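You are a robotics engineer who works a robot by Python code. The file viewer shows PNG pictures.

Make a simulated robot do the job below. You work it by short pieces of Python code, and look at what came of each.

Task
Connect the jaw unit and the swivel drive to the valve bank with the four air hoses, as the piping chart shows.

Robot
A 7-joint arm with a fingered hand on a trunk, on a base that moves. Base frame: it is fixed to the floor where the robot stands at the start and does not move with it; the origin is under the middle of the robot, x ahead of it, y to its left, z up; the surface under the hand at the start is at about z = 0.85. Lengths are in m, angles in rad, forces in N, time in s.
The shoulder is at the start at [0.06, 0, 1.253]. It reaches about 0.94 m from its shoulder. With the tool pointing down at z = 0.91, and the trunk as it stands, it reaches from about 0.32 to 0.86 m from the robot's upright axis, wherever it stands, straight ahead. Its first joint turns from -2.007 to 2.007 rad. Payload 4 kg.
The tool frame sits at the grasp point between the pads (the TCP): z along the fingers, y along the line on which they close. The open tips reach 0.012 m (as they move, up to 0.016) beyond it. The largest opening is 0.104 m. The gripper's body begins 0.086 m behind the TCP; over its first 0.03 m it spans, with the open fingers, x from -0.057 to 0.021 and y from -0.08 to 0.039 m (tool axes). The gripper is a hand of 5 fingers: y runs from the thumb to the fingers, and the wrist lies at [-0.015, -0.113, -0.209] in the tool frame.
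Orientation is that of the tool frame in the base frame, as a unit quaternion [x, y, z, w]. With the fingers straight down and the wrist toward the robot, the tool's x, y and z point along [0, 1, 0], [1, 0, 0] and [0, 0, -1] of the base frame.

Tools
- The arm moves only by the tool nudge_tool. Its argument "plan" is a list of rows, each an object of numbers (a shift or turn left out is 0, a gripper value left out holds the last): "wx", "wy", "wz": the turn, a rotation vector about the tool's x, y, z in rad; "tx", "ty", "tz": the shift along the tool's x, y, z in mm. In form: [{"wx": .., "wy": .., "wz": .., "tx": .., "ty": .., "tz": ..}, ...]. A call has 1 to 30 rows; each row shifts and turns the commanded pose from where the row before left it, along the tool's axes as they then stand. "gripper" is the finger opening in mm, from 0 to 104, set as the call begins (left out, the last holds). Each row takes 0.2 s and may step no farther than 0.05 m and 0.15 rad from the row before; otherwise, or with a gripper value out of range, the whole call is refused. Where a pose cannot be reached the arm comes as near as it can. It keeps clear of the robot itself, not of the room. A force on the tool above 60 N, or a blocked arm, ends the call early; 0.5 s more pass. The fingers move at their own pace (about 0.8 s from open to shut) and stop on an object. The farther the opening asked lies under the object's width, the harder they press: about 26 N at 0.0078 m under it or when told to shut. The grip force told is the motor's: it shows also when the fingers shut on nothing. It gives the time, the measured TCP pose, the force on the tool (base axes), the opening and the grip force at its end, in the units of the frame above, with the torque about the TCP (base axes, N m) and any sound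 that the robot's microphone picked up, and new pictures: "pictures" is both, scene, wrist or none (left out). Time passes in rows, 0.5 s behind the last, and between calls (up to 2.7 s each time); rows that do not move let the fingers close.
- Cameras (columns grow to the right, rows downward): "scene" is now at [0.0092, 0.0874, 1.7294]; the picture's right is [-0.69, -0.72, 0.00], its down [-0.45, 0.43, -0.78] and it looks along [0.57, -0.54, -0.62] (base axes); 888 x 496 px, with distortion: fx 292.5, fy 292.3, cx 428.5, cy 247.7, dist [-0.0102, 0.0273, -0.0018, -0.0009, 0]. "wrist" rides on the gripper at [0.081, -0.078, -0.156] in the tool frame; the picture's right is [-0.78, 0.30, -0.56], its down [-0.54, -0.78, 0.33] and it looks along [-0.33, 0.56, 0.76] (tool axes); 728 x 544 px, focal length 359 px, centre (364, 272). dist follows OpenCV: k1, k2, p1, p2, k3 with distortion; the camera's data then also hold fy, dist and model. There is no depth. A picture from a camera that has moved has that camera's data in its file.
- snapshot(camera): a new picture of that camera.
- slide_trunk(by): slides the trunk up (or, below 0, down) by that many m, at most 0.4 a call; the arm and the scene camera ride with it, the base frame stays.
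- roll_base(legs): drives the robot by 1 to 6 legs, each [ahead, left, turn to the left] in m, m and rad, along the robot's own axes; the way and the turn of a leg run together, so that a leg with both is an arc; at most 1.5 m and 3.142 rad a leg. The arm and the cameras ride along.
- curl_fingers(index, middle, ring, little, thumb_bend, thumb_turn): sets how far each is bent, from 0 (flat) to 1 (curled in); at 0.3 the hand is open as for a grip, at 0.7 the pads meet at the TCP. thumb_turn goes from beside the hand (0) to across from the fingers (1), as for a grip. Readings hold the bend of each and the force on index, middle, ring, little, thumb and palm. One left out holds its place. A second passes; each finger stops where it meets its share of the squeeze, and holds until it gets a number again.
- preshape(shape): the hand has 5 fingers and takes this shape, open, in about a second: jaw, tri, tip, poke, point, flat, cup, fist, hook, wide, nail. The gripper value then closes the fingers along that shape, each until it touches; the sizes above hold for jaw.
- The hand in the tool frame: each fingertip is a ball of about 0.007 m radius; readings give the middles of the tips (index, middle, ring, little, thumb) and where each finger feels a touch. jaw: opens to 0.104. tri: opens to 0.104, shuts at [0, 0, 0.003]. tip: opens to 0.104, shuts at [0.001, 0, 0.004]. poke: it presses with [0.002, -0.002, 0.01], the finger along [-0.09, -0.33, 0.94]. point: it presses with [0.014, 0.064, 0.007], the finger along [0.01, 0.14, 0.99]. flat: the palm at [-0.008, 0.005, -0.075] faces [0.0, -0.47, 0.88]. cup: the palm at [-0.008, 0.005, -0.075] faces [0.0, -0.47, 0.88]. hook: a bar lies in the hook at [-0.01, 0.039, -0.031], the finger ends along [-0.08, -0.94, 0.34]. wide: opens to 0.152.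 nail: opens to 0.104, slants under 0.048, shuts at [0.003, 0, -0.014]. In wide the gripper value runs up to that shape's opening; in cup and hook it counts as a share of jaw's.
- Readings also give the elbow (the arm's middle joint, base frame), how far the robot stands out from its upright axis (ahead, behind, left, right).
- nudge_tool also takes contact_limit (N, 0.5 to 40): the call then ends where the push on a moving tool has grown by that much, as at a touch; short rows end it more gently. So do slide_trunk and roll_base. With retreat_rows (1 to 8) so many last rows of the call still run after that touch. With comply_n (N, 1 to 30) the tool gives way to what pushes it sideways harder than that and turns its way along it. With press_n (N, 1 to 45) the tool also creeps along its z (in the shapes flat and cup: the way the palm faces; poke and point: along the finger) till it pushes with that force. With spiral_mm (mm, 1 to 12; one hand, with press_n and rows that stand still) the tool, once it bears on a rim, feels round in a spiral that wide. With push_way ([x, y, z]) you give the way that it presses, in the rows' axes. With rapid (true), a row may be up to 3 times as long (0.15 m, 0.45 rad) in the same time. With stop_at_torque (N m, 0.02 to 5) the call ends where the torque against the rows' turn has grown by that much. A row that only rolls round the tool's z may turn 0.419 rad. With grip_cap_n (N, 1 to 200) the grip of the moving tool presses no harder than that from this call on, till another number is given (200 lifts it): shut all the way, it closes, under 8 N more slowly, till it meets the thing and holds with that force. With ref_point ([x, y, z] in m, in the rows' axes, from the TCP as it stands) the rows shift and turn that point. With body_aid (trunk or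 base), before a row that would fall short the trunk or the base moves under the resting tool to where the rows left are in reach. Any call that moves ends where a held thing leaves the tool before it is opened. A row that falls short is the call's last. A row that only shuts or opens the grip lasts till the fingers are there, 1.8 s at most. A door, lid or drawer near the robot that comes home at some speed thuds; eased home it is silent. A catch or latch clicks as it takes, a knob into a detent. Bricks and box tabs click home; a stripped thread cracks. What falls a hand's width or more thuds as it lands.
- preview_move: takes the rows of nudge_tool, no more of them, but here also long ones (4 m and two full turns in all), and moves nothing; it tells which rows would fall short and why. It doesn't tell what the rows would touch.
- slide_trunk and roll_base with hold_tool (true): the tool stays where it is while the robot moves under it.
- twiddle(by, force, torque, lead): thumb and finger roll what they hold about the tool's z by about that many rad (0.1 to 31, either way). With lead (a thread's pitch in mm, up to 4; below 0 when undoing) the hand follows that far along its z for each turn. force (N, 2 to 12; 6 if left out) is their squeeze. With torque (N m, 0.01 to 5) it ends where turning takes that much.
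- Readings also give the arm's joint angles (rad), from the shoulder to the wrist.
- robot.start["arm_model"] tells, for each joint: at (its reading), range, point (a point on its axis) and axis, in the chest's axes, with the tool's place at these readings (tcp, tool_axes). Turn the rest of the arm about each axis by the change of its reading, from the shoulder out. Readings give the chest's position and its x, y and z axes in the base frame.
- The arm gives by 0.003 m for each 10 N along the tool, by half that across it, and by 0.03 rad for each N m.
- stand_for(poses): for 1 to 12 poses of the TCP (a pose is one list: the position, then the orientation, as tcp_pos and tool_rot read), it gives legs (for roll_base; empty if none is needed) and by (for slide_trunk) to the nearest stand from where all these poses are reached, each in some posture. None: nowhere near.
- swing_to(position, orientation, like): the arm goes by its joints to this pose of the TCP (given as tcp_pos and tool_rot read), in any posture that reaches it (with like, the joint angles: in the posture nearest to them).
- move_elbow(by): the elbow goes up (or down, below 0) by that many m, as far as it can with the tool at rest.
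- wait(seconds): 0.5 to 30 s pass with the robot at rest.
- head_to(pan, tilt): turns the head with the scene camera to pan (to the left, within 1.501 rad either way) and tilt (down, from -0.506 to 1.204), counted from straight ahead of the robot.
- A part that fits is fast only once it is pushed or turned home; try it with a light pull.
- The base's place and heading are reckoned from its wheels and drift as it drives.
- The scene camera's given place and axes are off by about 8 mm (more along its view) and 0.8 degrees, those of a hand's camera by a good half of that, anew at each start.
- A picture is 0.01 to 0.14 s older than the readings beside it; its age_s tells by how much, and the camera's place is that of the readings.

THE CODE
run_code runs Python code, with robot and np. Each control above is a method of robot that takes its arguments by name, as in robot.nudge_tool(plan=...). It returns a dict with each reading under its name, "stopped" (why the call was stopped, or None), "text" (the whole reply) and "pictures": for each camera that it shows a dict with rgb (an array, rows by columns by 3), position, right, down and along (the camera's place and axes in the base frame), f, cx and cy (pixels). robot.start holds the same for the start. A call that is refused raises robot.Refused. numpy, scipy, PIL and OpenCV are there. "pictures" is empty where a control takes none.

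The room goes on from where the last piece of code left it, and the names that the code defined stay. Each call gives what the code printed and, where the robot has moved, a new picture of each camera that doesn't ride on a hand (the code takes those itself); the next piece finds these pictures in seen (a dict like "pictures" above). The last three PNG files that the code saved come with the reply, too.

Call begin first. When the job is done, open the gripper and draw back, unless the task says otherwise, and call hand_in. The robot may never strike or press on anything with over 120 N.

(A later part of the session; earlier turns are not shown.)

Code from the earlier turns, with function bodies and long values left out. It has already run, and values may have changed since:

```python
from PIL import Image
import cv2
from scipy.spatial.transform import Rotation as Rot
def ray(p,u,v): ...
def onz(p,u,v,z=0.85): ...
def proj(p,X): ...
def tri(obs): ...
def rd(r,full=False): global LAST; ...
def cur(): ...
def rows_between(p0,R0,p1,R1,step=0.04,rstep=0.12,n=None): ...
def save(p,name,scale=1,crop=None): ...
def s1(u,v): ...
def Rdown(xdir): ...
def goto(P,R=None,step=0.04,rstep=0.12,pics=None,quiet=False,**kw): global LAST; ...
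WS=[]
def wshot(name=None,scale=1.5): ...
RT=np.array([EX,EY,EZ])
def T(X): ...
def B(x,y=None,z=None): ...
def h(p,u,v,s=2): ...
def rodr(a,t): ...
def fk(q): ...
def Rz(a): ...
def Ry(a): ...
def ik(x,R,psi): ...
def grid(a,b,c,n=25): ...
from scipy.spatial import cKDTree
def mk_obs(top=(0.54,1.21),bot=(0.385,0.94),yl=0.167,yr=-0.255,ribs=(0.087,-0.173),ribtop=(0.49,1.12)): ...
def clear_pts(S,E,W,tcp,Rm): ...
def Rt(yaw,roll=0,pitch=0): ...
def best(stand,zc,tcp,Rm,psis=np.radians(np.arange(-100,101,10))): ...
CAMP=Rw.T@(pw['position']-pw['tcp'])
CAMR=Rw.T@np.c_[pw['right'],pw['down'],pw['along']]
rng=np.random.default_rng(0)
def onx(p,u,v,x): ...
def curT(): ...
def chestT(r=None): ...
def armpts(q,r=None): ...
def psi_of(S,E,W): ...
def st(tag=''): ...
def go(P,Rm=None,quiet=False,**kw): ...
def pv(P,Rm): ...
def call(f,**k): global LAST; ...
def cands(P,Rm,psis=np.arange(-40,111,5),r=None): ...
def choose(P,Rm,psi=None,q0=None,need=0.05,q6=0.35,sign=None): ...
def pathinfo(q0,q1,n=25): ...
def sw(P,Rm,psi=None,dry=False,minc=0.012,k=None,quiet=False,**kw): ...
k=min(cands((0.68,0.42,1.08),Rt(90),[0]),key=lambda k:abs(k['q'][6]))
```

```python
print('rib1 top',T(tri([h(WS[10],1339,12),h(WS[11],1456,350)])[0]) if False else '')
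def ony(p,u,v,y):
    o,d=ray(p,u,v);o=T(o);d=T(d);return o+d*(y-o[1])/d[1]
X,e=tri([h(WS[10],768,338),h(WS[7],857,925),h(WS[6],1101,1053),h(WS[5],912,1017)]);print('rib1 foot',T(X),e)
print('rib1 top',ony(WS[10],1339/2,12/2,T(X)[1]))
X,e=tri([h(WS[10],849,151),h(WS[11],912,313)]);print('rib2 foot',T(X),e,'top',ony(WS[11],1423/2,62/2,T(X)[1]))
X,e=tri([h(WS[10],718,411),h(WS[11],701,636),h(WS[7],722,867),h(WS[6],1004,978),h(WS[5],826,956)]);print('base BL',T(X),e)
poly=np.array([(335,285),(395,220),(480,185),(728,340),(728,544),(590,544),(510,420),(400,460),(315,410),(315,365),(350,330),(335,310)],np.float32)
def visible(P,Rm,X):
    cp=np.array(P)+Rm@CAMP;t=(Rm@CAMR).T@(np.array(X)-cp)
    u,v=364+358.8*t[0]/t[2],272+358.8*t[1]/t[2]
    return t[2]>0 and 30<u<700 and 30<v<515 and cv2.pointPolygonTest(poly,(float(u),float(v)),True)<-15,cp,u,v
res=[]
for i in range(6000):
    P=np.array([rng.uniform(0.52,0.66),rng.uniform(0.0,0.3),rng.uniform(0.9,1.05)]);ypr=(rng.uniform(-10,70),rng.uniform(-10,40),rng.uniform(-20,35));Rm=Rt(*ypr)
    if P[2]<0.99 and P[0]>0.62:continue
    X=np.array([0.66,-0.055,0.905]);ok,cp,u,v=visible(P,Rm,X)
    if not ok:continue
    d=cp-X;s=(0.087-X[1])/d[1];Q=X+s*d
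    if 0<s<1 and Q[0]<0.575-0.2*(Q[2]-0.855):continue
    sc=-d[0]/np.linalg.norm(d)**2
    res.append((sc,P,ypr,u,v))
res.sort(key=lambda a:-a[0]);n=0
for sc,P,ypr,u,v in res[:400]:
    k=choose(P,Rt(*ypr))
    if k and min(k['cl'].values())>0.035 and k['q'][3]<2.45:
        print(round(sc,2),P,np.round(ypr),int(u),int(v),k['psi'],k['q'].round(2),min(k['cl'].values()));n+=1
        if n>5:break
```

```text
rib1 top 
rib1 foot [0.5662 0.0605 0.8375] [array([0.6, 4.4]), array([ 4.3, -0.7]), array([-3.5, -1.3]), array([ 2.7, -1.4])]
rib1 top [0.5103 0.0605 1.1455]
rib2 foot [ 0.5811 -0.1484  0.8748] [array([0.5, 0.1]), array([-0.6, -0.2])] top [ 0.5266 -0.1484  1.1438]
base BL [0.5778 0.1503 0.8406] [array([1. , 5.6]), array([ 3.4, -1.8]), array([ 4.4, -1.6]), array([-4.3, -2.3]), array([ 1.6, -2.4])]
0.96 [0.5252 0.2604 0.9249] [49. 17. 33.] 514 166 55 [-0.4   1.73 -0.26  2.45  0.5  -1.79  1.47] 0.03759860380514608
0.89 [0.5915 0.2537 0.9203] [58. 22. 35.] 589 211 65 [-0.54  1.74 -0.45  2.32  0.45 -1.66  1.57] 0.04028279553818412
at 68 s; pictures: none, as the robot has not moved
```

```python
from scipy.optimize import least_squares
OB={5:dict(jFL=(356,523),jFR=(574,651),jsL=(407,486),jlBL=(467,483),jlFL=(448,510),jlBR=(587,557),jlFR=(572,584),vsL=(712,674),vFL=(683,716),vBL=(721,622),ssL=(1013,860),tc=(379,37),cb=(826,956),r1=(912,1017),j1=(431,577),j2=(510,622)),
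6:dict(jFL=(419,405),jsL=(484,358),jlBL=(579,333),jlFL=(557,365),jlBR=(732,448),jlFR=(718,481),j1=(529,466),j2=(630,535),vsL=(853,620),cb=(1004,978),r1=(1101,1053)),
7:dict(jsR=(258,377),jFR=(238,463),jBR=(322,326),jlBR=(157,260),jlFR=(122,301),j2=(37,392),vsL=(504,490),vFL=(456,552),vBL=(509,422),d1=(722,449),v1=(577,607),v2=(675,648),v3=(762,682),cb=(722,867),r1=(857,925)),
8:dict(jFL=(226,684),jsL=(296,628),jBL=(326,559),jFR=(504,815),jlBL=(352,648),jlFL=(324,686),vFL=(638,878),d2=(971,904),vlBL=(836,900),vlFL=(826,937),vlBR=(931,945),vlFR=(926,984),ssL=(1026,1003),tc=(290,71)),
9:dict(jFL=(154,721),jBL=(111,533),jsL=(164,617),vsL=(666,528),vBL=(629,470),d1=(826,431),jFR=(528,628)),
10:dict(vsL=(381,458),vFL=(446,522),vBL=(286,426),d1=(482,232),d2=(583,124),vlBL=(539,291),vlFL=(576,320),vlBR=(607,203),vlFR=(640,231),ssL=(651,127),cb=(718,411),r1=(768,338),jlBR=(207,723),jlFR=(272,753),jBR=(126,594),slBL=(729,46),slFL=(751,68),slBR=(762,5),slFR=(783,27),r2=(849,151),cbR=(859,102)),
11:dict(vsL=(222,725),vFL=(294,811),vBL=(100,680),d1=(370,482),d2=(556,324),vlBL=(453,541),vlFL=(498,578),vlBR=(579,413),vlFR=(614,448),ssL=(679,287),cb=(701,636),slBL=(776,215),slFL=(799,240),slBR=(823,167),slFR=(845,191),cbR=(929,258),r2=(912,313)),
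12:dict(vsL=(308,615),vFL=(297,710),vBL=(261,542),d1=(540,468),d2=(702,488),vlBL=(561,550),vlFL=(577,591),v1=(476,690),v2=(578,677),v3=(660,664),v4=(722,654))}
def camT(p):
    Rm=RT@np.c_[p['right'],p['down'],p['along']];U,_,V=np.linalg.svd(Rm);return T(p['position']),U@V
def runBA(OB,fitf=True,sp=0.0004,sr=0.0015):
    names=sorted({n for v in OB.values() for n in v if sum(n in w for w in OB.values())>1});views=sorted(OB)
    X0=np.array([T(tri([h(WS[i],*OB[i][n]) for i in views if n in OB[i]])[0]) for n in names])
    def un(z):return z[:8],z[8:8+6*len(views)].reshape(-1,6),z[8+6*len(views):].reshape(-1,3)
    def res(z,det=False):
        g,d,X=un(z);out=[];D={}
        for j,i in enumerate(views):
            c,Rm=camT(WS[i]);c=c+Rm@g[:3]+d[j,:3];Rm=Rot.from_rotvec(d[j,3:]).as_matrix()@Rm@Rot.from_rotvec(g[3:6]).as_matrix()
            for n,(u,v) in OB[i].items():
                if n not in names:continue
                t=Rm.T@(X[names.index(n)]-c);xy=t[:2]/t[2];xy=xy*(1+g[7]*(xy@xy))
                e=np.array([364,272])+358.8*(1+g[6])*xy-(np.array([u,v])+0.5)/2+0.5
                out+=list(e/0.5);D[(i,n)]=e
        if det:return D
        return np.r_[out,g[:3]/0.005,g[3:6]/0.01,g[6]/(0.01 if fitf else 1e-5),g[7]/(0.01 if fitf else 1e-5),(d[:,:3]/sp).ravel(),(d[:,3:]/sr).ravel()]
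    s=least_squares(res,np.r_[np.zeros(8+6*len(views)),X0.ravel()],loss='soft_l1',f_scale=2,x_scale=1e-3)
    g,d,X=un(s.x);D=res(s.x,True);cov=np.linalg.inv(s.jac.T@s.jac)
    print('g',g,'sd',np.sqrt(np.diag(cov))[:8],'rms',np.sqrt(np.mean([e@e for e in D.values()])))
    print(np.round(d*1000,1));print({k:e.round(1) for k,e in D.items() if e@e>1.5})
    return g,dict(zip(names,X)),dict(zip(views,d))
G,PT,DV=runBA(OB)
for n in PT:print(n,PT[n])
```

```text
g [ 0.0015  0.0025  0.015  -0.0015  0.0045 -0.002   0.0018 -0.0025] sd [0.0014 0.001  0.0018 0.0021 0.0024 0.0024 0.0035 0.0028] rms 0.46179806227009723
[[ 0.3  0.2  0.3 -0.1 -2.   0.3]
 [-0.   0.  -0.1 -0.6  0.4 -0.4]
 [-0.   0.2  0.   0.9 -0.1  0.8]
 [-0.2 -0.3 -0.2  0.1  1.   0.6]
 [-0.2  0.  -0.  -0.   0.6 -0.4]
 [-0.   0.2 -0.3  1.4 -0.3 -0.4]
 [ 0.3 -0.1 -0.1 -0.4 -0.5  0.2]
 [-0.2 -0.3  0.4 -1.1 -0.5 -1. ]]
{(5, 'vBL'): array([-1.8,  0.5])}
cb [0.5792 0.1576 0.8491]
cbR [ 0.5762 -0.2718  0.8454]
d1 [0.7159 0.2409 0.9323]
d2 [0.7155 0.1505 0.9318]
j1 [0.6512 0.4795 0.8866]
j2 [0.6523 0.4346 0.8841]
jBL [0.7454 0.5247 0.8333]
jBR [0.738  0.3892 0.8523]
jFL [0.6707 0.5243 0.8493]
jFR [0.6695 0.3891 0.8513]
jlBL [0.6911 0.4911 0.9147]
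jlBR [0.6904 0.4217 0.9156]
jlFL [0.6743 0.4914 0.9134]
jlFR [0.6734 0.4219 0.9153]
jsL [0.704  0.5155 0.8538]
r1 [0.5683 0.0771 0.8489]
r2 [ 0.5656 -0.1916  0.8453]
slBL [ 0.6883 -0.0292  0.9145]
slBR [ 0.6878 -0.1022  0.9141]
slFL [ 0.6707 -0.0303  0.9139]
slFR [ 0.6689 -0.1083  0.9114]
ssL [ 0.7008 -0.0058  0.8528]
tc [0.9953 0.706  0.84  ]
v1 [0.6523 0.2638 0.8834]
v2 [0.6523 0.2177 0.8811]
v3 [0.6518 0.1732 0.8825]
vBL [0.7374 0.3084 0.8516]
vFL [0.6689 0.3085 0.8508]
vlBL [0.6895 0.2317 0.9164]
vlBR [0.6896 0.1604 0.9157]
vlFL [0.6718 0.2311 0.915 ]
vlFR [0.6711 0.1611 0.916 ]
vsL [0.7031 0.3001 0.8539]
at 68 s; pictures: none, as the robot has not moved
```

```python
# exact nominal mount, averaged over the shots
Rs=Rot.from_matrix([p['R'].as_matrix().T@np.c_[p['right'],p['down'],p['along']] for p in WS]).mean().as_matrix()
Ps=np.array([p['R'].as_matrix().T@(p['position']-p['tcp']) for p in WS]);print(Ps.mean(0),Ps.std(0))
CAMP=Ps.mean(0);CAMR=Rs
def ptool(X,g):
    c=CAMP+CAMR@g[:3];Rm=CAMR@Rot.from_rotvec(g[3:6]).as_matrix();t=Rm.T@(np.array(X)-c);xy=t[:2]/t[2];xy=xy*(1+g[7]*(xy@xy))
    return np.array([364,272])+358.8*(1+g[6])*xy,t[2]
ims=[]
for p,tips in ((WS[10],[[0.0088,0.0214,0.0032],[-0.0094,0.0216,0.0041],[0.0005,-0.0232,0.0028]]),(WS[0],[[0.0061,0.0582,0.0026],[-0.011,0.0589,0.0045],[-0.0279,0.0597,0.0003],[-0.0006,-0.0584,0.002]])):
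    im=cv2.resize(np.clip(p['rgb']*1.5,0,255).astype(np.uint8),None,fx=3,fy=3,interpolation=cv2.INTER_CUBIC)
    for t in tips:
        for g,col in ((np.zeros(8),(255,0,0)),(G,(0,255,0))):
            uv,z=ptool(t,g);cv2.circle(im,tuple(int(a) for a in (uv+0.5)*3),int(0.007/z*359*3),col,1)
    ims.append(im[600:1550,800:1400])
Image.fromarray(np.hstack(ims)).save('w.png')
```

```text
[ 0.0809 -0.0772 -0.1553] [0.0009 0.001  0.0009]
at 68 s; pictures: w.png
```

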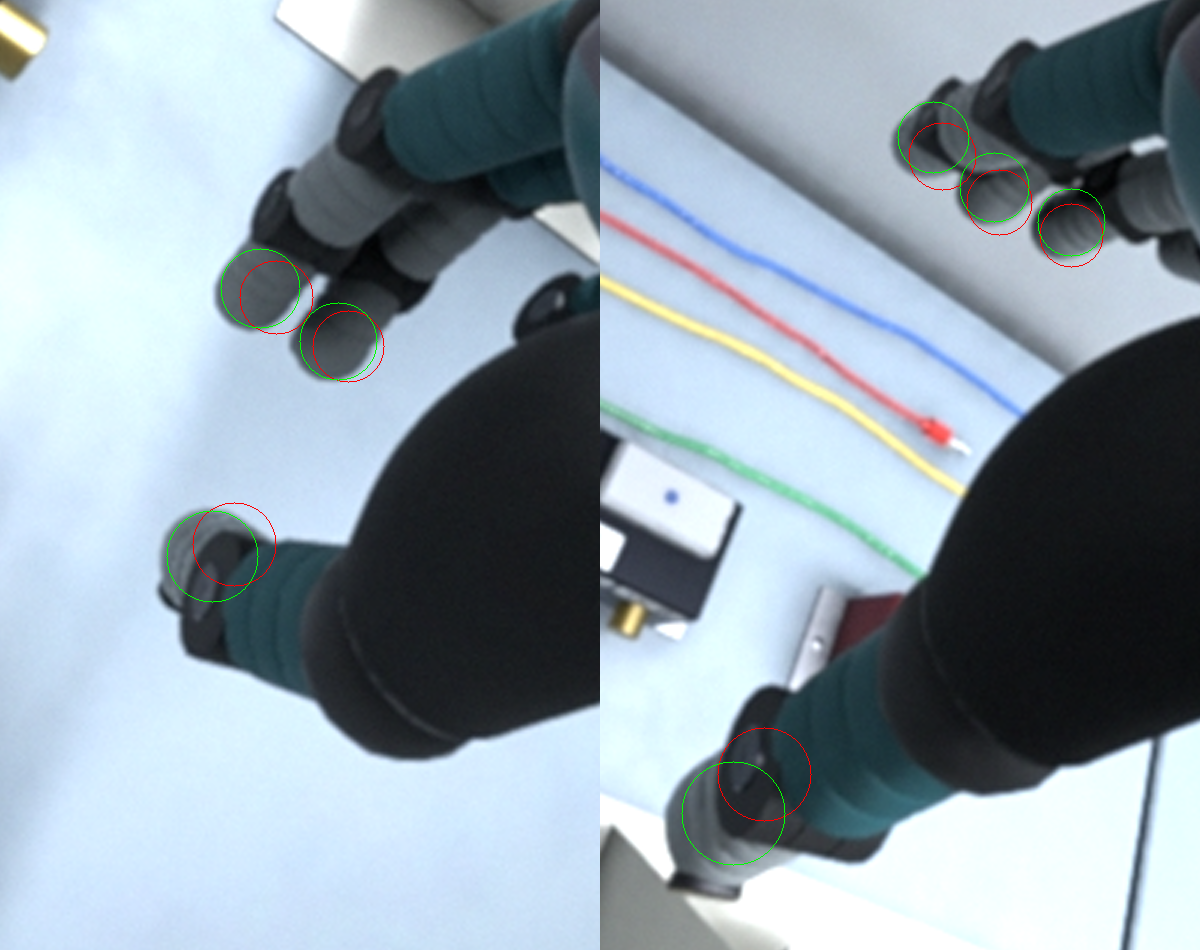

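```python
OBS=mk_obs(top=(0.55,1.195),bot=(0.39,0.92),yl=0.16,yr=-0.275,ribs=(0.077,-0.192),ribtop=(0.515,1.14))
O=list(OBS.data)+[p for y in (0.077,-0.192) for p in np.linspace((0.569,y,0.85),(0.515,y,1.14),60)];OBS=cKDTree(np.array(O))
sw((0.66,0.33,1.05),Rt(60),psi=10)
sw((0.66,0.33,1.27),Rt(90),psi=0)
k=sw((0.60,-0.10,1.26),Rt(90,0,0),psi=0,dry=True)
ok,cp,u,v=visible((0.60,-0.10,1.26),Rt(90),(0.67,-0.065,0.905));print(ok,cp,u,v)
```

```text
plan psi 10 [-0.47  0.54 -0.35  2.27  1.05 -0.28 -0.35] {'up': 0.197, 'fore': 0.176, 'hand': 0.099, 'cam': 0.229} zmin 0.991 dev [0.005 0.011 0.015]
 t=69.9 P=[0.66  0.33  1.049] ypr=(60.1,0.0,0.0) F=[-0.3 -0.7 -0.3] w=0.0288 g=0.0 zc=1.282 psi=11 q=[-0.5   0.54 -0.37  2.28  1.03 -0.27 -0.33] cl={'up': 0.281, 'fore': 0.179, 'hand': 0.144, 'cam': 0.261}  
plan psi 0 [ 0.04 -0.1   0.    2.11  0.07  0.48 -0.1 ] {'up': 0.281, 'fore': 0.179, 'hand': 0.144, 'cam': 0.262} zmin 1.050 dev [0.028 0.049 0.007]
 t=72.0 P=[0.6601 0.3302 1.2702] ypr=(90.2,0.0,0.2) F=[ 0.1 -0.4 -1. ] w=0.0288 g=0.0 zc=1.282 psi=-0 q=[ 0.01 -0.1  -0.03  2.12  0.06  0.47 -0.1 ] cl={'up': 0.286, 'fore': 0.278, 'hand': 0.198, 'cam': 0.304}  
plan psi 0 [ 1.1   0.5   0.    1.42  0.69  1.01 -1.42] {'up': 0.286, 'fore': 0.236, 'hand': 0.072, 'cam': 0.193} zmin 1.260 dev [0.051 0.01  0.002]
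True [ 0.5228 -0.0191  1.4153] 212.29488049979665 331.3912433683207
at 72 s; pictures: scene
```

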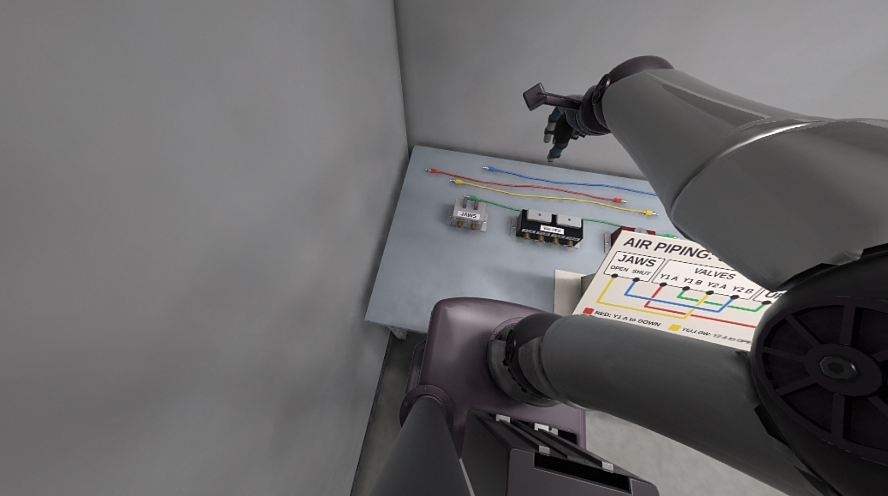

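```python
sw((0.565,-0.13,1.25),Rt(90),psi=0);p=wshot()
def cam(p,g=None):
    g=G if g is None else g
    c,Rm=camT(p);return c+Rm@g[:3],Rm@Rot.from_rotvec(g[3:6]).as_matrix()
def pj(p,X):
    c,Rm=cam(p);t=(np.atleast_2d(X)-c)@Rm;xy=t[:,:2]/t[:,2:];xy=xy*(1+G[7]*(xy**2).sum(1,keepdims=True))
    return np.squeeze(np.array([364,272])+358.8*(1+G[6])*xy)
def rect(p,o,a,b,n=(600,400)):
    s,t=np.meshgrid(np.linspace(0,1,n[0]),np.linspace(0,1,n[1]))
    uv=pj(p,np.array(o)+s.reshape(-1,1)*np.array(a)+t.reshape(-1,1)*np.array(b)).astype(np.float32)
    return cv2.remap(p['rgb'],uv[:,0].reshape(n[1],n[0]),uv[:,1].reshape(n[1],n[0]),cv2.INTER_CUBIC)
u,v=pj(p,(0.67,-0.065,0.9));save(p,'w.png',8,(int(u)-60,int(v)-50,int(u)+60,int(v)+50))
Image.fromarray(np.vstack([rect(q,(0.670,-0.005,0.93),(0,-0.12,0),(0,0,-0.06),(600,200)) for q in (p,)])).save('w2.png')
```

```text
plan psi 0 [ 1.19  0.54  0.    1.39  0.7   1.06 -1.5 ] {'up': 0.286, 'fore': 0.233, 'hand': 0.047, 'cam': 0.189} zmin 1.250 dev [0.061 0.007 0.003]
 t=75.6 P=[ 0.5647 -0.1301  1.2482] ypr=(89.9,0.1,-0.3) F=[-0.2 -0.3  0.5] w=0.0288 g=0.2 zc=1.282 psi=-0 q=[ 1.19  0.54  0.01  1.4   0.69  1.06 -1.49] cl={'up': 0.284, 'fore': 0.237, 'hand': 0.045, 'cam': 0.189}  
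wrist shot 13
at 76 s; pictures: scene, w.png, w2.png
```

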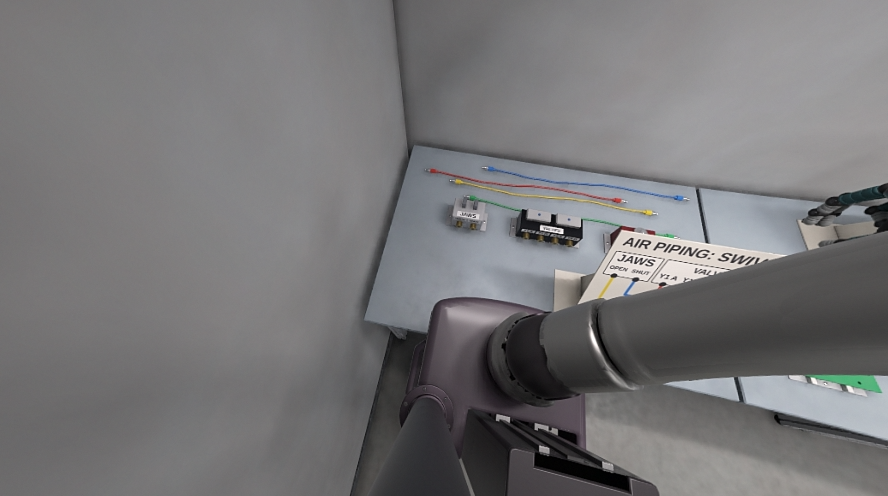

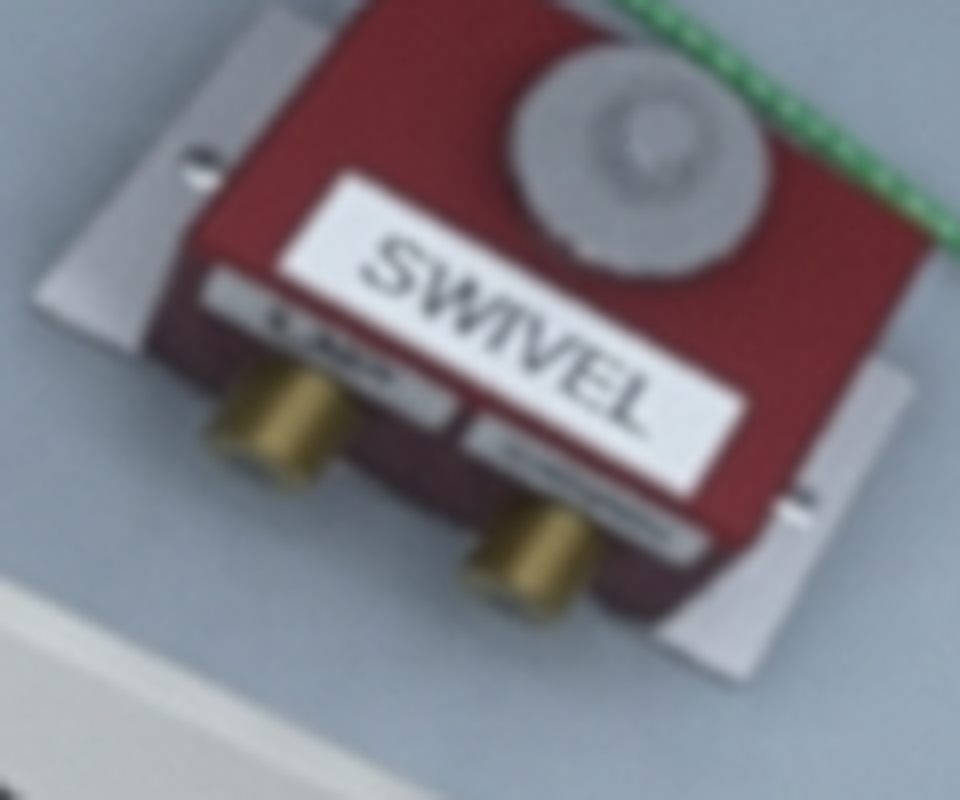

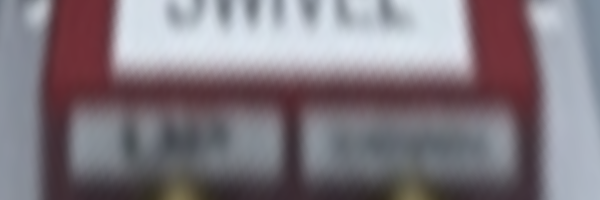

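```python
sw((0.66,0.33,1.27),Rt(90),psi=0)
sw((0.66,0.33,1.05),Rt(45),psi=15)
for P,Rm in (((0.62,0.263,0.883),Rt(0)),((0.61,0.128,0.883),Rt(0,0)),((0.61,0.128,0.883),Rt(0,10)),((0.61,-0.042,0.883),Rt(0)),((0.61,-0.087,0.883),Rt(0)),((0.61,-0.087,0.883),Rt(0,10)),((0.61,0.4795,0.883),Rt(0))):
    print(P)
    for k in cands(P,Rm,[0,20,40,60,80,90,100]):
        if abs(k['q'][6])<1.6: print('   ',k['psi'],k['q'].round(2),{a:round(v,3) for a,v in k['cl'].items()},k['E'].round(2))
```

```text
plan psi 0 [ 0.03 -0.1   0.    2.11  0.04  0.48 -0.07] {'up': 0.284, 'fore': 0.233, 'hand': 0.047, 'cam': 0.189} zmin 1.250 dev [0.06  0.007 0.003]
 t=79.2 P=[0.6606 0.3306 1.2707] ypr=(90.0,-0.1,-0.1) F=[0.4 0.  0.6] w=0.0288 g=0.1 zc=1.283 psi=0 q=[ 0.08 -0.1   0.04  2.11  0.07  0.48 -0.1 ] cl={'up': 0.286, 'fore': 0.28, 'hand': 0.199, 'cam': 0.303}  
plan psi 15 [-0.66  0.6  -0.48  2.21  1.76 -0.3  -0.74] {'up': 0.247, 'fore': 0.203, 'hand': 0.152, 'cam': 0.261} zmin 1.050 dev [0.049 0.07  0.007]
 t=82.1 P=[0.6592 0.331  1.0486] ypr=(45.2,-0.0,0.1) F=[ 0.6 -0.   0.5] w=0.0288 g=0.1 zc=1.282 psi=17 q=[-0.71  0.61 -0.53  2.22  1.79 -0.28 -0.76] cl={'up': 0.236, 'fore': 0.205, 'hand': 0.153, 'cam': 0.271}  
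(0.62, 0.263, 0.883)
    0 [-0.15  1.1   0.    1.95  1.82 -0.66 -0.14] {'up': 0.234, 'fore': 0.175, 'hand': 0.146, 'cam': 0.246} [0.57 0.37 1.44]
    20 [-0.46  1.15 -0.33  1.95  2.24 -0.4  -0.4 ] {'up': 0.226, 'fore': 0.193, 'hand': 0.146, 'cam': 0.246} [0.55 0.47 1.43]
    60 [-0.95  1.48 -0.86  1.95  0.97  0.43  1.19] {'up': 0.084, 'fore': 0.089, 'hand': 0.146, 'cam': 0.246} [0.47 0.61 1.31]
    80 [-1.11  1.72 -1.06  1.95  1.35  0.7   0.97] {'up': 0.056, 'fore': 0.061, 'hand': 0.146, 'cam': 0.246} [0.42 0.64 1.23]
    90 [-1.18  1.85 -1.14  1.95  1.47  0.84  0.94] {'up': 0.055, 'fore': 0.06, 'hand': 0.146, 'cam': 0.246} [0.39 0.64 1.19]
    100 [-1.24  1.98 -1.22  1.95  1.58  0.98  0.93] {'up': 0.063, 'fore': 0.068, 'hand': 0.146, 'cam': 0.246} [0.37 0.63 1.14]
(0.61, 0.128, 0.883)
    0 [ 0.25  1.1  -0.    1.96  1.42 -0.63 -0.14] {'up': 0.19, 'fore': 0.047, 'hand': 0.011, 'cam': 0.171} [0.57 0.25 1.44]
    20 [-0.06  1.15 -0.33  1.96  1.58 -0.34 -0.09] {'up': 0.217, 'fore': 0.071, 'hand': 0.011, 'cam': 0.171} [0.58 0.35 1.43]
    40 [-0.34  1.28 -0.63  1.96  2.32 -0.06 -0.64] {'up': 0.241, 'fore': 0.077, 'hand': 0.011, 'cam': 0.171} [0.58 0.44 1.38]
    60 [-0.55  1.48 -0.86  1.96  1.49  0.25  0.38] {'up': 0.185, 'fore': 0.077, 'hand': 0.011, 'cam': 0.171} [0.56 0.51 1.31]
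    80 [-0.72  1.72 -1.05  1.96  1.68  0.54  0.39] {'up': 0.14, 'fore': 0.077, 'hand': 0.011, 'cam': 0.171} [0.53 0.56 1.23]
    90 [-0.79  1.85 -1.14  1.96  1.75  0.69  0.42] {'up': 0.129, 'fore': 0.077, 'hand': 0.011, 'cam': 0.171} [0.5  0.57 1.19]
    100 [-0.85  1.98 -1.22  1.96  1.81  0.83  0.47] {'up': 0.127, 'fore': 0.077, 'hand': 0.011, 'cam': 0.171} [0.48 0.57 1.14]
(0.61, 0.128, 0.883)
    0 [ 0.15  1.17 -0.    1.94  1.44 -0.81 -0.05] {'up': 0.185, 'fore': 0.079, 'hand': 0.015, 'cam': 0.187} [0.58 0.28 1.42]
    20 [-0.15  1.21 -0.31  1.94  1.63 -0.53 -0.03] {'up': 0.221, 'fore': 0.107, 'hand': 0.015, 'cam': 0.187} [0.59 0.38 1.4 ]
    40 [-0.42  1.34 -0.59  1.94  2.   -0.25 -0.22] {'up': 0.228, 'fore': 0.11, 'hand': 0.015, 'cam': 0.187} [0.58 0.47 1.36]
    60 [-0.64  1.53 -0.82  1.94  0.63  0.14  1.34] {'up': 0.158, 'fore': 0.11, 'hand': 0.015, 'cam': 0.187} [0.55 0.54 1.3 ]
    80 [-0.82  1.76 -1.01  1.94  1.39  0.4   0.76] {'up': 0.116, 'fore': 0.11, 'hand': 0.015, 'cam': 0.187} [0.5  0.58 1.22]
    90 [-0.89  1.88 -1.09  1.94  1.52  0.54  0.73] {'up': 0.108, 'fore': 0.11, 'hand': 0.015, 'cam': 0.187} [0.48 0.59 1.18]
    100 [-0.96  2.01 -1.16  1.94  1.62  0.68  0.73] {'up': 0.108, 'fore': 0.11, 'hand': 0.015, 'cam': 0.187} [0.45 0.59 1.13]
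(0.61, -0.042, 0.883)
    0 [ 0.66  1.14 -0.    1.71  1.31 -0.51 -0.48] {'up': 0.17, 'fore': -0.024, 'hand': 0.024, 'cam': 0.13} [0.52 0.13 1.43]
    20 [ 0.37  1.19 -0.34  1.71  1.4  -0.25 -0.33] {'up': 0.16, 'fore': -0.009, 'hand': 0.024, 'cam': 0.13} [0.57 0.21 1.41]
    40 [ 0.13  1.31 -0.65  1.71  2.7   0.02 -1.4 ] {'up': 0.157, 'fore': 0.002, 'hand': 0.024, 'cam': 0.13} [0.6  0.28 1.37]
    60 [-0.06  1.5  -0.91  1.71  1.74  0.27 -0.2 ] {'up': 0.163, 'fore': 0.013, 'hand': 0.024, 'cam': 0.13} [0.61 0.35 1.31]
    80 [-0.19  1.72 -1.14  1.71  1.84  0.53 -0.06] {'up': 0.174, 'fore': 0.025, 'hand': 0.024, 'cam': 0.13} [0.6  0.39 1.23]
    90 [-0.24  1.85 -1.24  1.71  1.89  0.65  0.01] {'up': 0.182, 'fore': 0.025, 'hand': 0.024, 'cam': 0.13} [0.59 0.41 1.19]
    100 [-0.28  1.97 -1.34  1.71  1.96  0.77  0.08] {'up': 0.187, 'fore': 0.025, 'hand': 0.024, 'cam': 0.13} [0.57 0.42 1.15]
(0.61, -0.087, 0.883)
    0 [ 0.74  1.17  0.    1.61  1.36 -0.47 -0.62] {'up': 0.168, 'fore': -0.029, 'hand': 0.041, 'cam': 0.147} [0.5  0.11 1.42]
    20 [ 0.47  1.21 -0.34  1.61  1.51 -0.22 -0.52] {'up': 0.149, 'fore': -0.012, 'hand': 0.041, 'cam': 0.147} [0.56 0.18 1.4 ]
    40 [ 0.24  1.33 -0.65  1.61  1.26  0.03 -0.02] {'up': 0.135, 'fore': 0.0, 'hand': 0.041, 'cam': 0.147} [0.6  0.25 1.36]
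    60 [ 0.06  1.51 -0.92  1.61  1.67  0.28 -0.19] {'up': 0.132, 'fore': 0.009, 'hand': 0.041, 'cam': 0.147} [0.61 0.31 1.3 ]
    80 [-0.06  1.73 -1.16  1.61  1.81  0.53 -0.09] {'up': 0.14, 'fore': 0.022, 'hand': 0.041, 'cam': 0.147} [0.61 0.35 1.23]
    90 [-0.11  1.85 -1.27  1.61  1.88  0.65 -0.02] {'up': 0.148, 'fore': 0.028, 'hand': 0.041, 'cam': 0.147} [0.6  0.36 1.19]
    100 [-0.14  1.97 -1.38  1.61  1.96  0.77  0.04] {'up': 0.154, 'fore': 0.025, 'hand': 0.041, 'cam': 0.147} [0.58 0.37 1.15]
(0.61, -0.087, 0.883)
    0 [ 0.68  1.21 -0.    1.65  1.15 -0.67 -0.35] {'up': 0.153, 'fore': -0.027, 'hand': 0.023, 'cam': 0.133} [0.52 0.12 1.41]
    20 [ 0.41  1.25 -0.33  1.65  1.24 -0.43 -0.17] {'up': 0.14, 'fore': -0.009, 'hand': 0.023, 'cam': 0.133} [0.57 0.2  1.39]
    40 [ 0.17  1.37 -0.63  1.65  1.19 -0.19  0.12] {'up': 0.137, 'fore': 0.004, 'hand': 0.023, 'cam': 0.133} [0.6  0.27 1.35]
    60 [-0.01  1.55 -0.89  1.65  2.27  0.09 -0.72] {'up': 0.145, 'fore': 0.019, 'hand': 0.023, 'cam': 0.133} [0.62 0.33 1.29]
    80 [-0.15  1.76 -1.11  1.65  1.89  0.32 -0.09] {'up': 0.162, 'fore': 0.023, 'hand': 0.023, 'cam': 0.133} [0.61 0.38 1.22]
    90 [-0.2   1.88 -1.22  1.65  1.91  0.44  0.02] {'up': 0.171, 'fore': 0.022, 'hand': 0.023, 'cam': 0.133} [0.59 0.39 1.18]
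    100 [-0.25  2.   -1.32  1.65  1.95  0.56  0.11] {'up': 0.178, 'fore': 0.02, 'hand': 0.023, 'cam': 0.133} [0.57 0.4  1.14]
(0.61, 0.4795, 0.883)
    0 [-0.68  1.15 -0.    1.69  2.47 -0.86 -0.31] {'up': 0.167, 'fore': 0.107, 'hand': 0.107, 'cam': 0.158} [0.51 0.53 1.43]
    40 [-1.2   1.32 -0.65  1.69 -2.83 -0.76 -1.02] {'up': 0.051, 'fore': 0.056, 'hand': 0.107, 'cam': 0.158} [0.39 0.64 1.37]
    60 [-1.39  1.5  -0.91  1.69 -2.39 -0.9  -1.33] {'up': 0.023, 'fore': 0.028, 'hand': 0.107, 'cam': 0.158} [0.33 0.67 1.31]
    80 [-1.52  1.72 -1.14  1.69 -2.06 -1.1  -1.52] {'up': 0.021, 'fore': 0.026, 'hand': 0.107, 'cam': 0.158} [0.28 0.67 1.23]
    90 [-1.57  1.85 -1.25  1.69  1.22  1.22  1.57] {'up': 0.029, 'fore': 0.034, 'hand': 0.107, 'cam': 0.158} [0.27 0.67 1.19]
    90 [-1.57  1.85 -1.25  1.69 -1.92 -1.22 -1.57] {'up': 0.029, 'fore': 0.034, 'hand': 0.107, 'cam': 0.158} [0.27 0.67 1.19]
    100 [-1.61  1.97 -1.35  1.69  1.35  1.35  1.53] {'up': 0.044, 'fore': 0.049, 'hand': 0.107, 'cam': 0.158} [0.25 0.65 1.15]
at 82 s; pictures: scene
```

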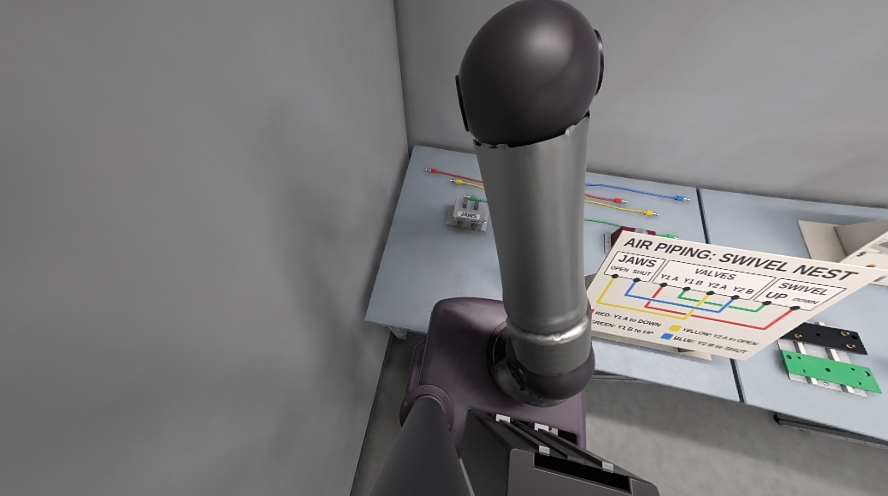

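```python
sw((0.67,0.20,1.04),Rt(0),psi=85);wshot()
sw((0.67,0.03,1.00),Rt(0),psi=90);wshot('w.png',2)
sw((0.645,-0.065,0.965),Rt(0),psi=90);wshot('w2.png',2)
```

```text
plan psi 85 [-0.94  1.55 -1.45  1.95  1.19  0.92  0.71] {'up': 0.085, 'fore': 0.09, 'hand': 0.086, 'cam': 0.203} zmin 1.002 dev [0.021 0.006 0.043]
 t=84.7 P=[0.6708 0.1998 1.0405] ypr=(0.0,-0.1,0.2) F=[ 0.2  0.4 -0.1] w=0.0288 g=0.1 zc=1.274 psi=81 q=[-0.93  1.47 -1.42  1.96  1.1   0.87  0.74] cl={'up': 0.086, 'fore': 0.091, 'hand': 0.087, 'cam': 0.204}  
wrist shot 14
plan psi 90 [-0.46  1.66 -1.45  1.79  1.51  0.85  0.3 ] {'up': 0.086, 'fore': 0.055, 'hand': 0.06, 'cam': 0.175} zmin 1.000 dev [0.011 0.004 0.001]
 t=86.4 P=[0.6695 0.0299 1.    ] ypr=(0.0,0.0,0.1) F=[0.1 0.1 0.2] w=0.0288 g=0.1 zc=1.260 psi=83 q=[-0.46  1.55 -1.4   1.81  1.4   0.78  0.31] cl={'up': 0.214, 'fore': 0.056, 'hand': 0.06, 'cam': 0.174}  
wrist shot 15
plan psi 90 [-0.2   1.69 -1.43  1.68  1.65  0.81  0.09] {'up': 0.173, 'fore': 0.028, 'hand': 0.038, 'cam': 0.161} zmin 0.965 dev [0.004 0.001 0.001]
 t=87.6 P=[ 0.6442 -0.0652  0.965 ] ypr=(-0.1,-0.1,0.0) F=[0.2 0.5 0.4] w=0.0288 g=0.1 zc=1.260 psi=79 q=[-0.17  1.55 -1.3   1.68  1.52  0.66  0.09] cl={'up': 0.173, 'fore': 0.03, 'hand': 0.038, 'cam': 0.161}  
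wrist shot 16
at 88 s; pictures: scene, w.png, w2.png
```

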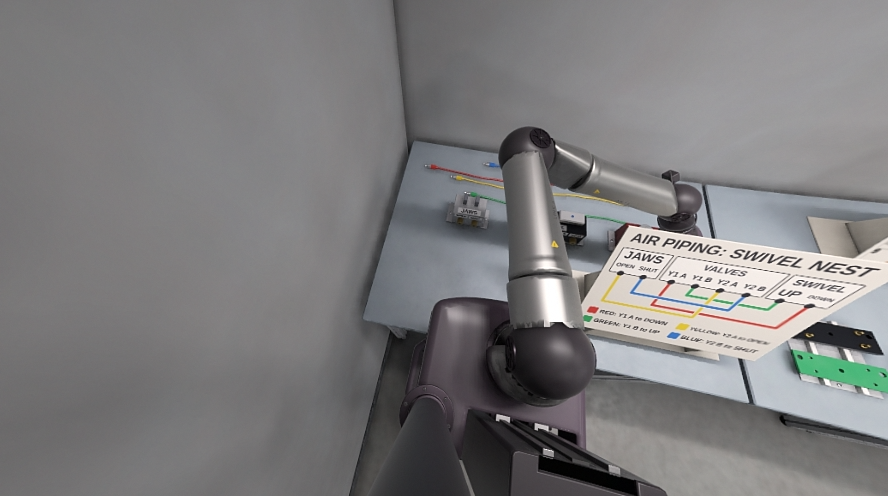

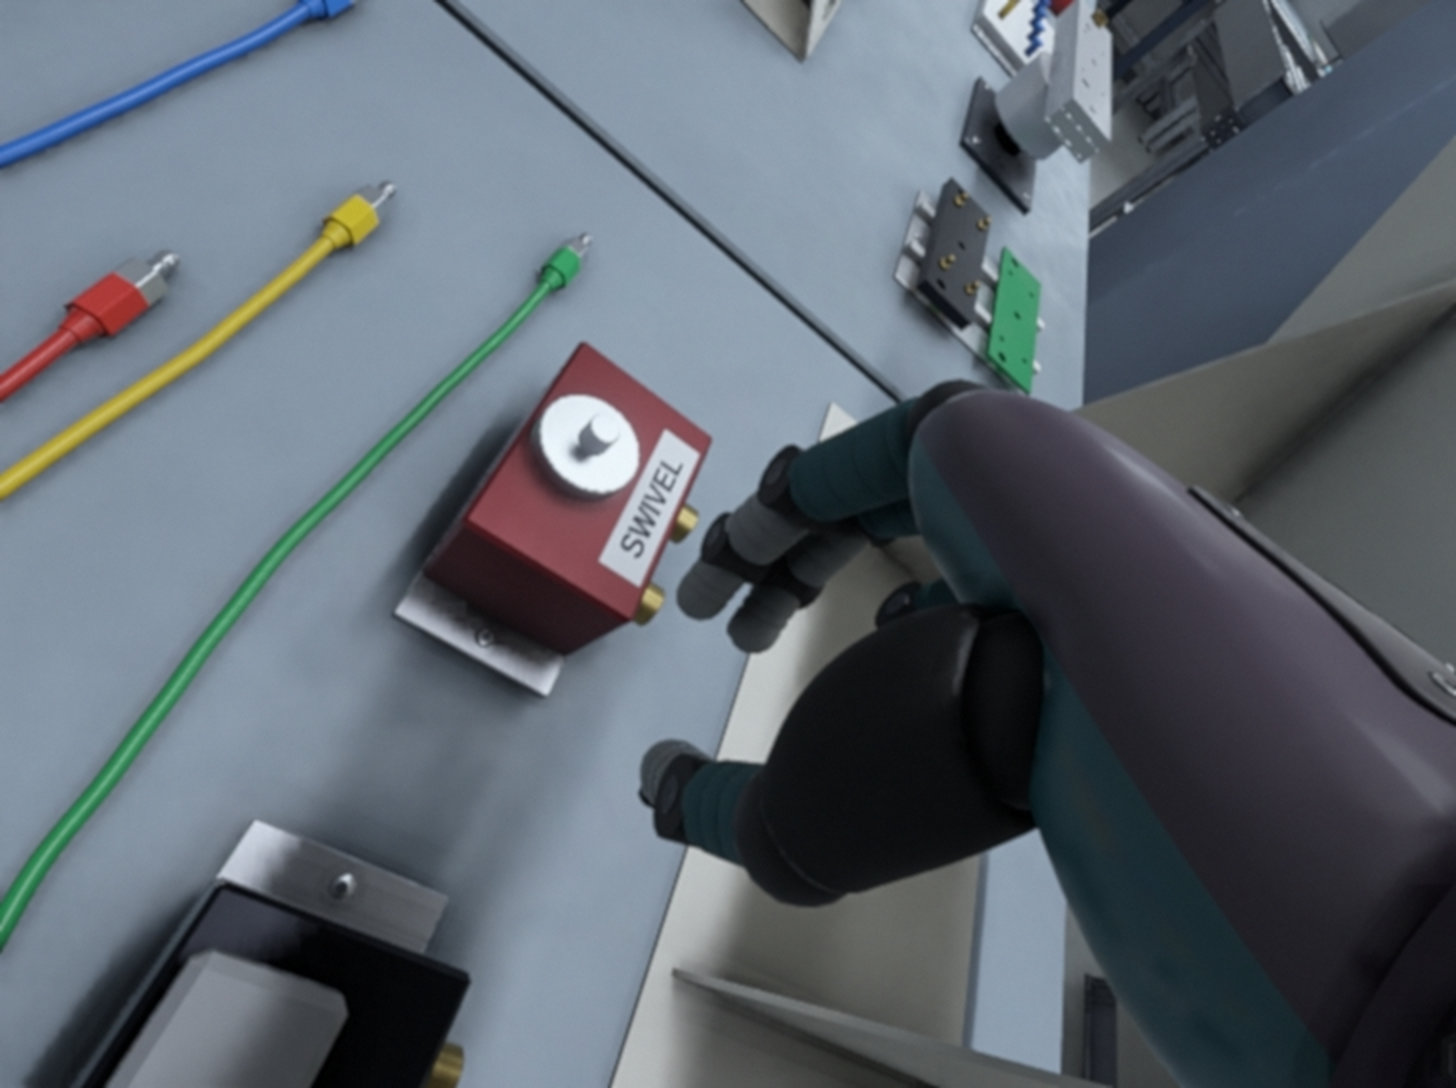

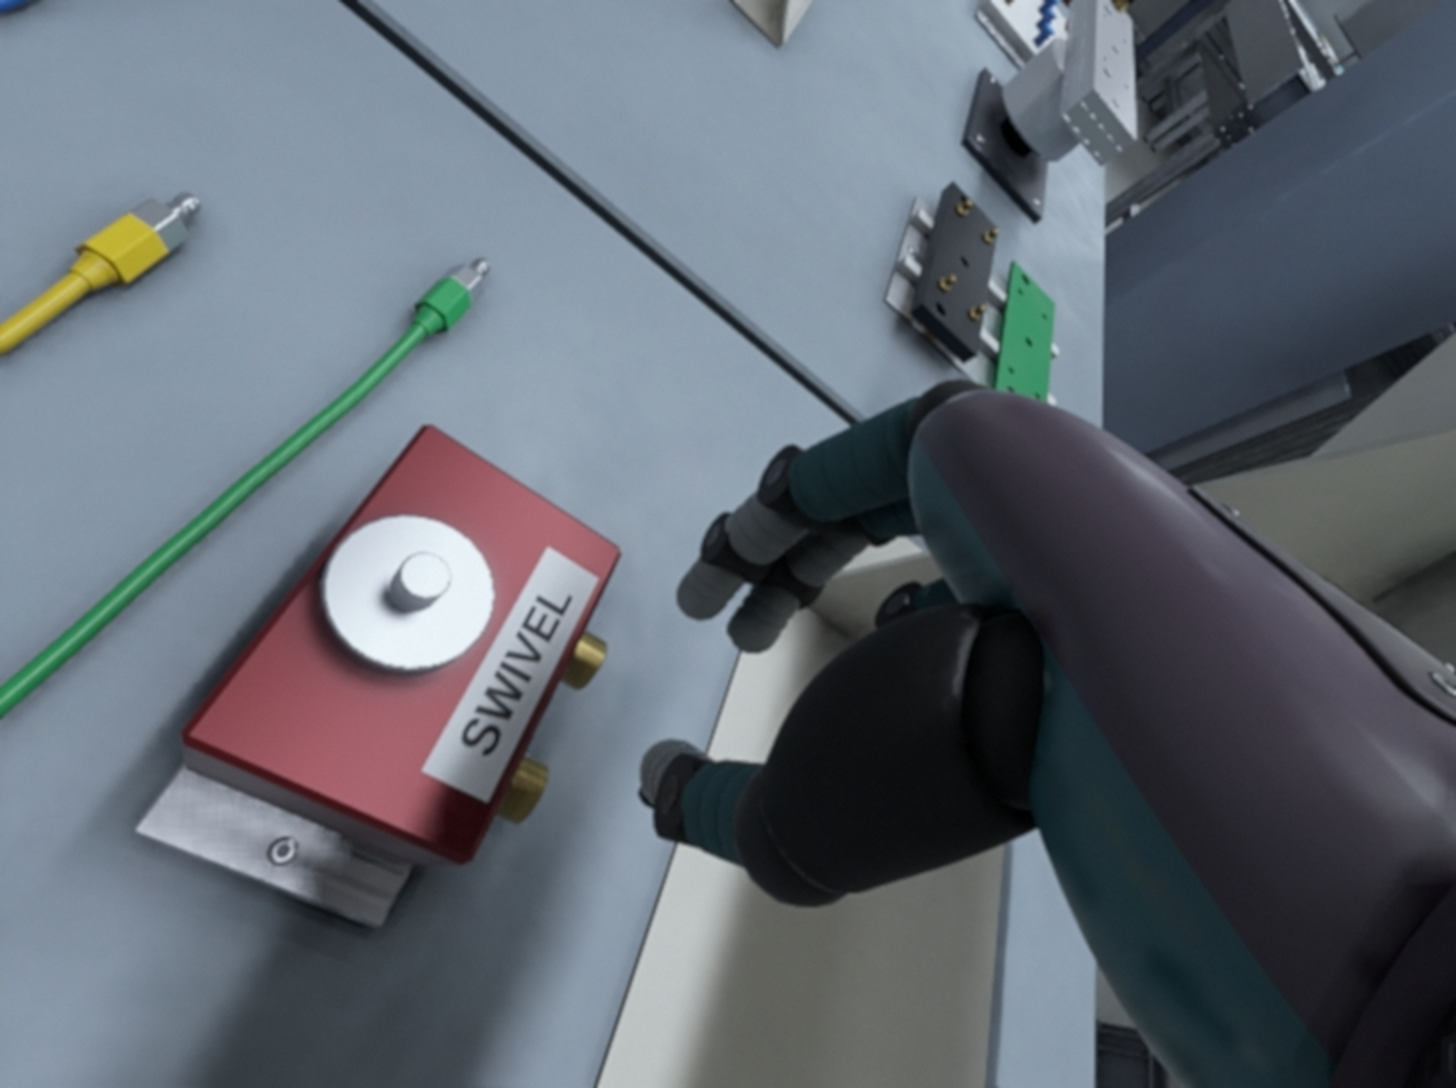

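```python
call('move_elbow',by=-0.06);st('elbow')
call('nudge_tool',plan=[{}]*10);st('rest')
go((0.635,-0.065,0.94),Rt(0),step=0.005,contact_limit=6)
go((0.622,-0.065,0.92),Rt(0),step=0.005,contact_limit=6);wshot('w.png',2)
```

```text
elbow t=88.3 P=[ 0.6442 -0.0656  0.9647] ypr=(-0.1,-0.1,0.1) F=[-0.  -0.2 -0.3] w=0.0288 g=0.0 zc=1.260 psi=79 q=[-0.17  1.55 -1.3   1.68  1.52  0.66  0.09] cl={'up': 0.173, 'fore': 0.03, 'hand': 0.038, 'cam': 0.161}  
rest t=91.1 P=[ 0.644  -0.0647  0.9651] ypr=(-0.1,-0.1,0.1) F=[-0.4 -1.   1. ] w=0.0288 g=0.1 zc=1.260 psi=79 q=[-0.17  1.55 -1.3   1.68  1.52  0.66  0.09] cl={'up': 0.173, 'fore': 0.03, 'hand': 0.038, 'cam': 0.16}  
 t=92.7 P=[ 0.6359 -0.0652  0.9395] ypr=(-0.1,-0.1,0.1) F=[-0.3  0.4 -0.2] w=0.0288 g=0.2 zc=1.260 psi=77 q=[-0.16  1.57 -1.25  1.69  1.58  0.6   0.04] cl={'up': 0.168, 'fore': 0.024, 'hand': 0.039, 'cam': 0.165}  
 t=94.1 P=[ 0.6215 -0.0665  0.9205] ypr=(-0.1,-0.1,0.1) F=[0.3 0.3 0.3] w=0.0288 g=0.0 zc=1.260 psi=76 q=[-0.14  1.58 -1.2   1.71  1.66  0.56 -0.03] cl={'up': 0.163, 'fore': 0.018, 'hand': 0.037, 'cam': 0.155}  
wrist shot 17
at 94 s; pictures: scene, w.png
```

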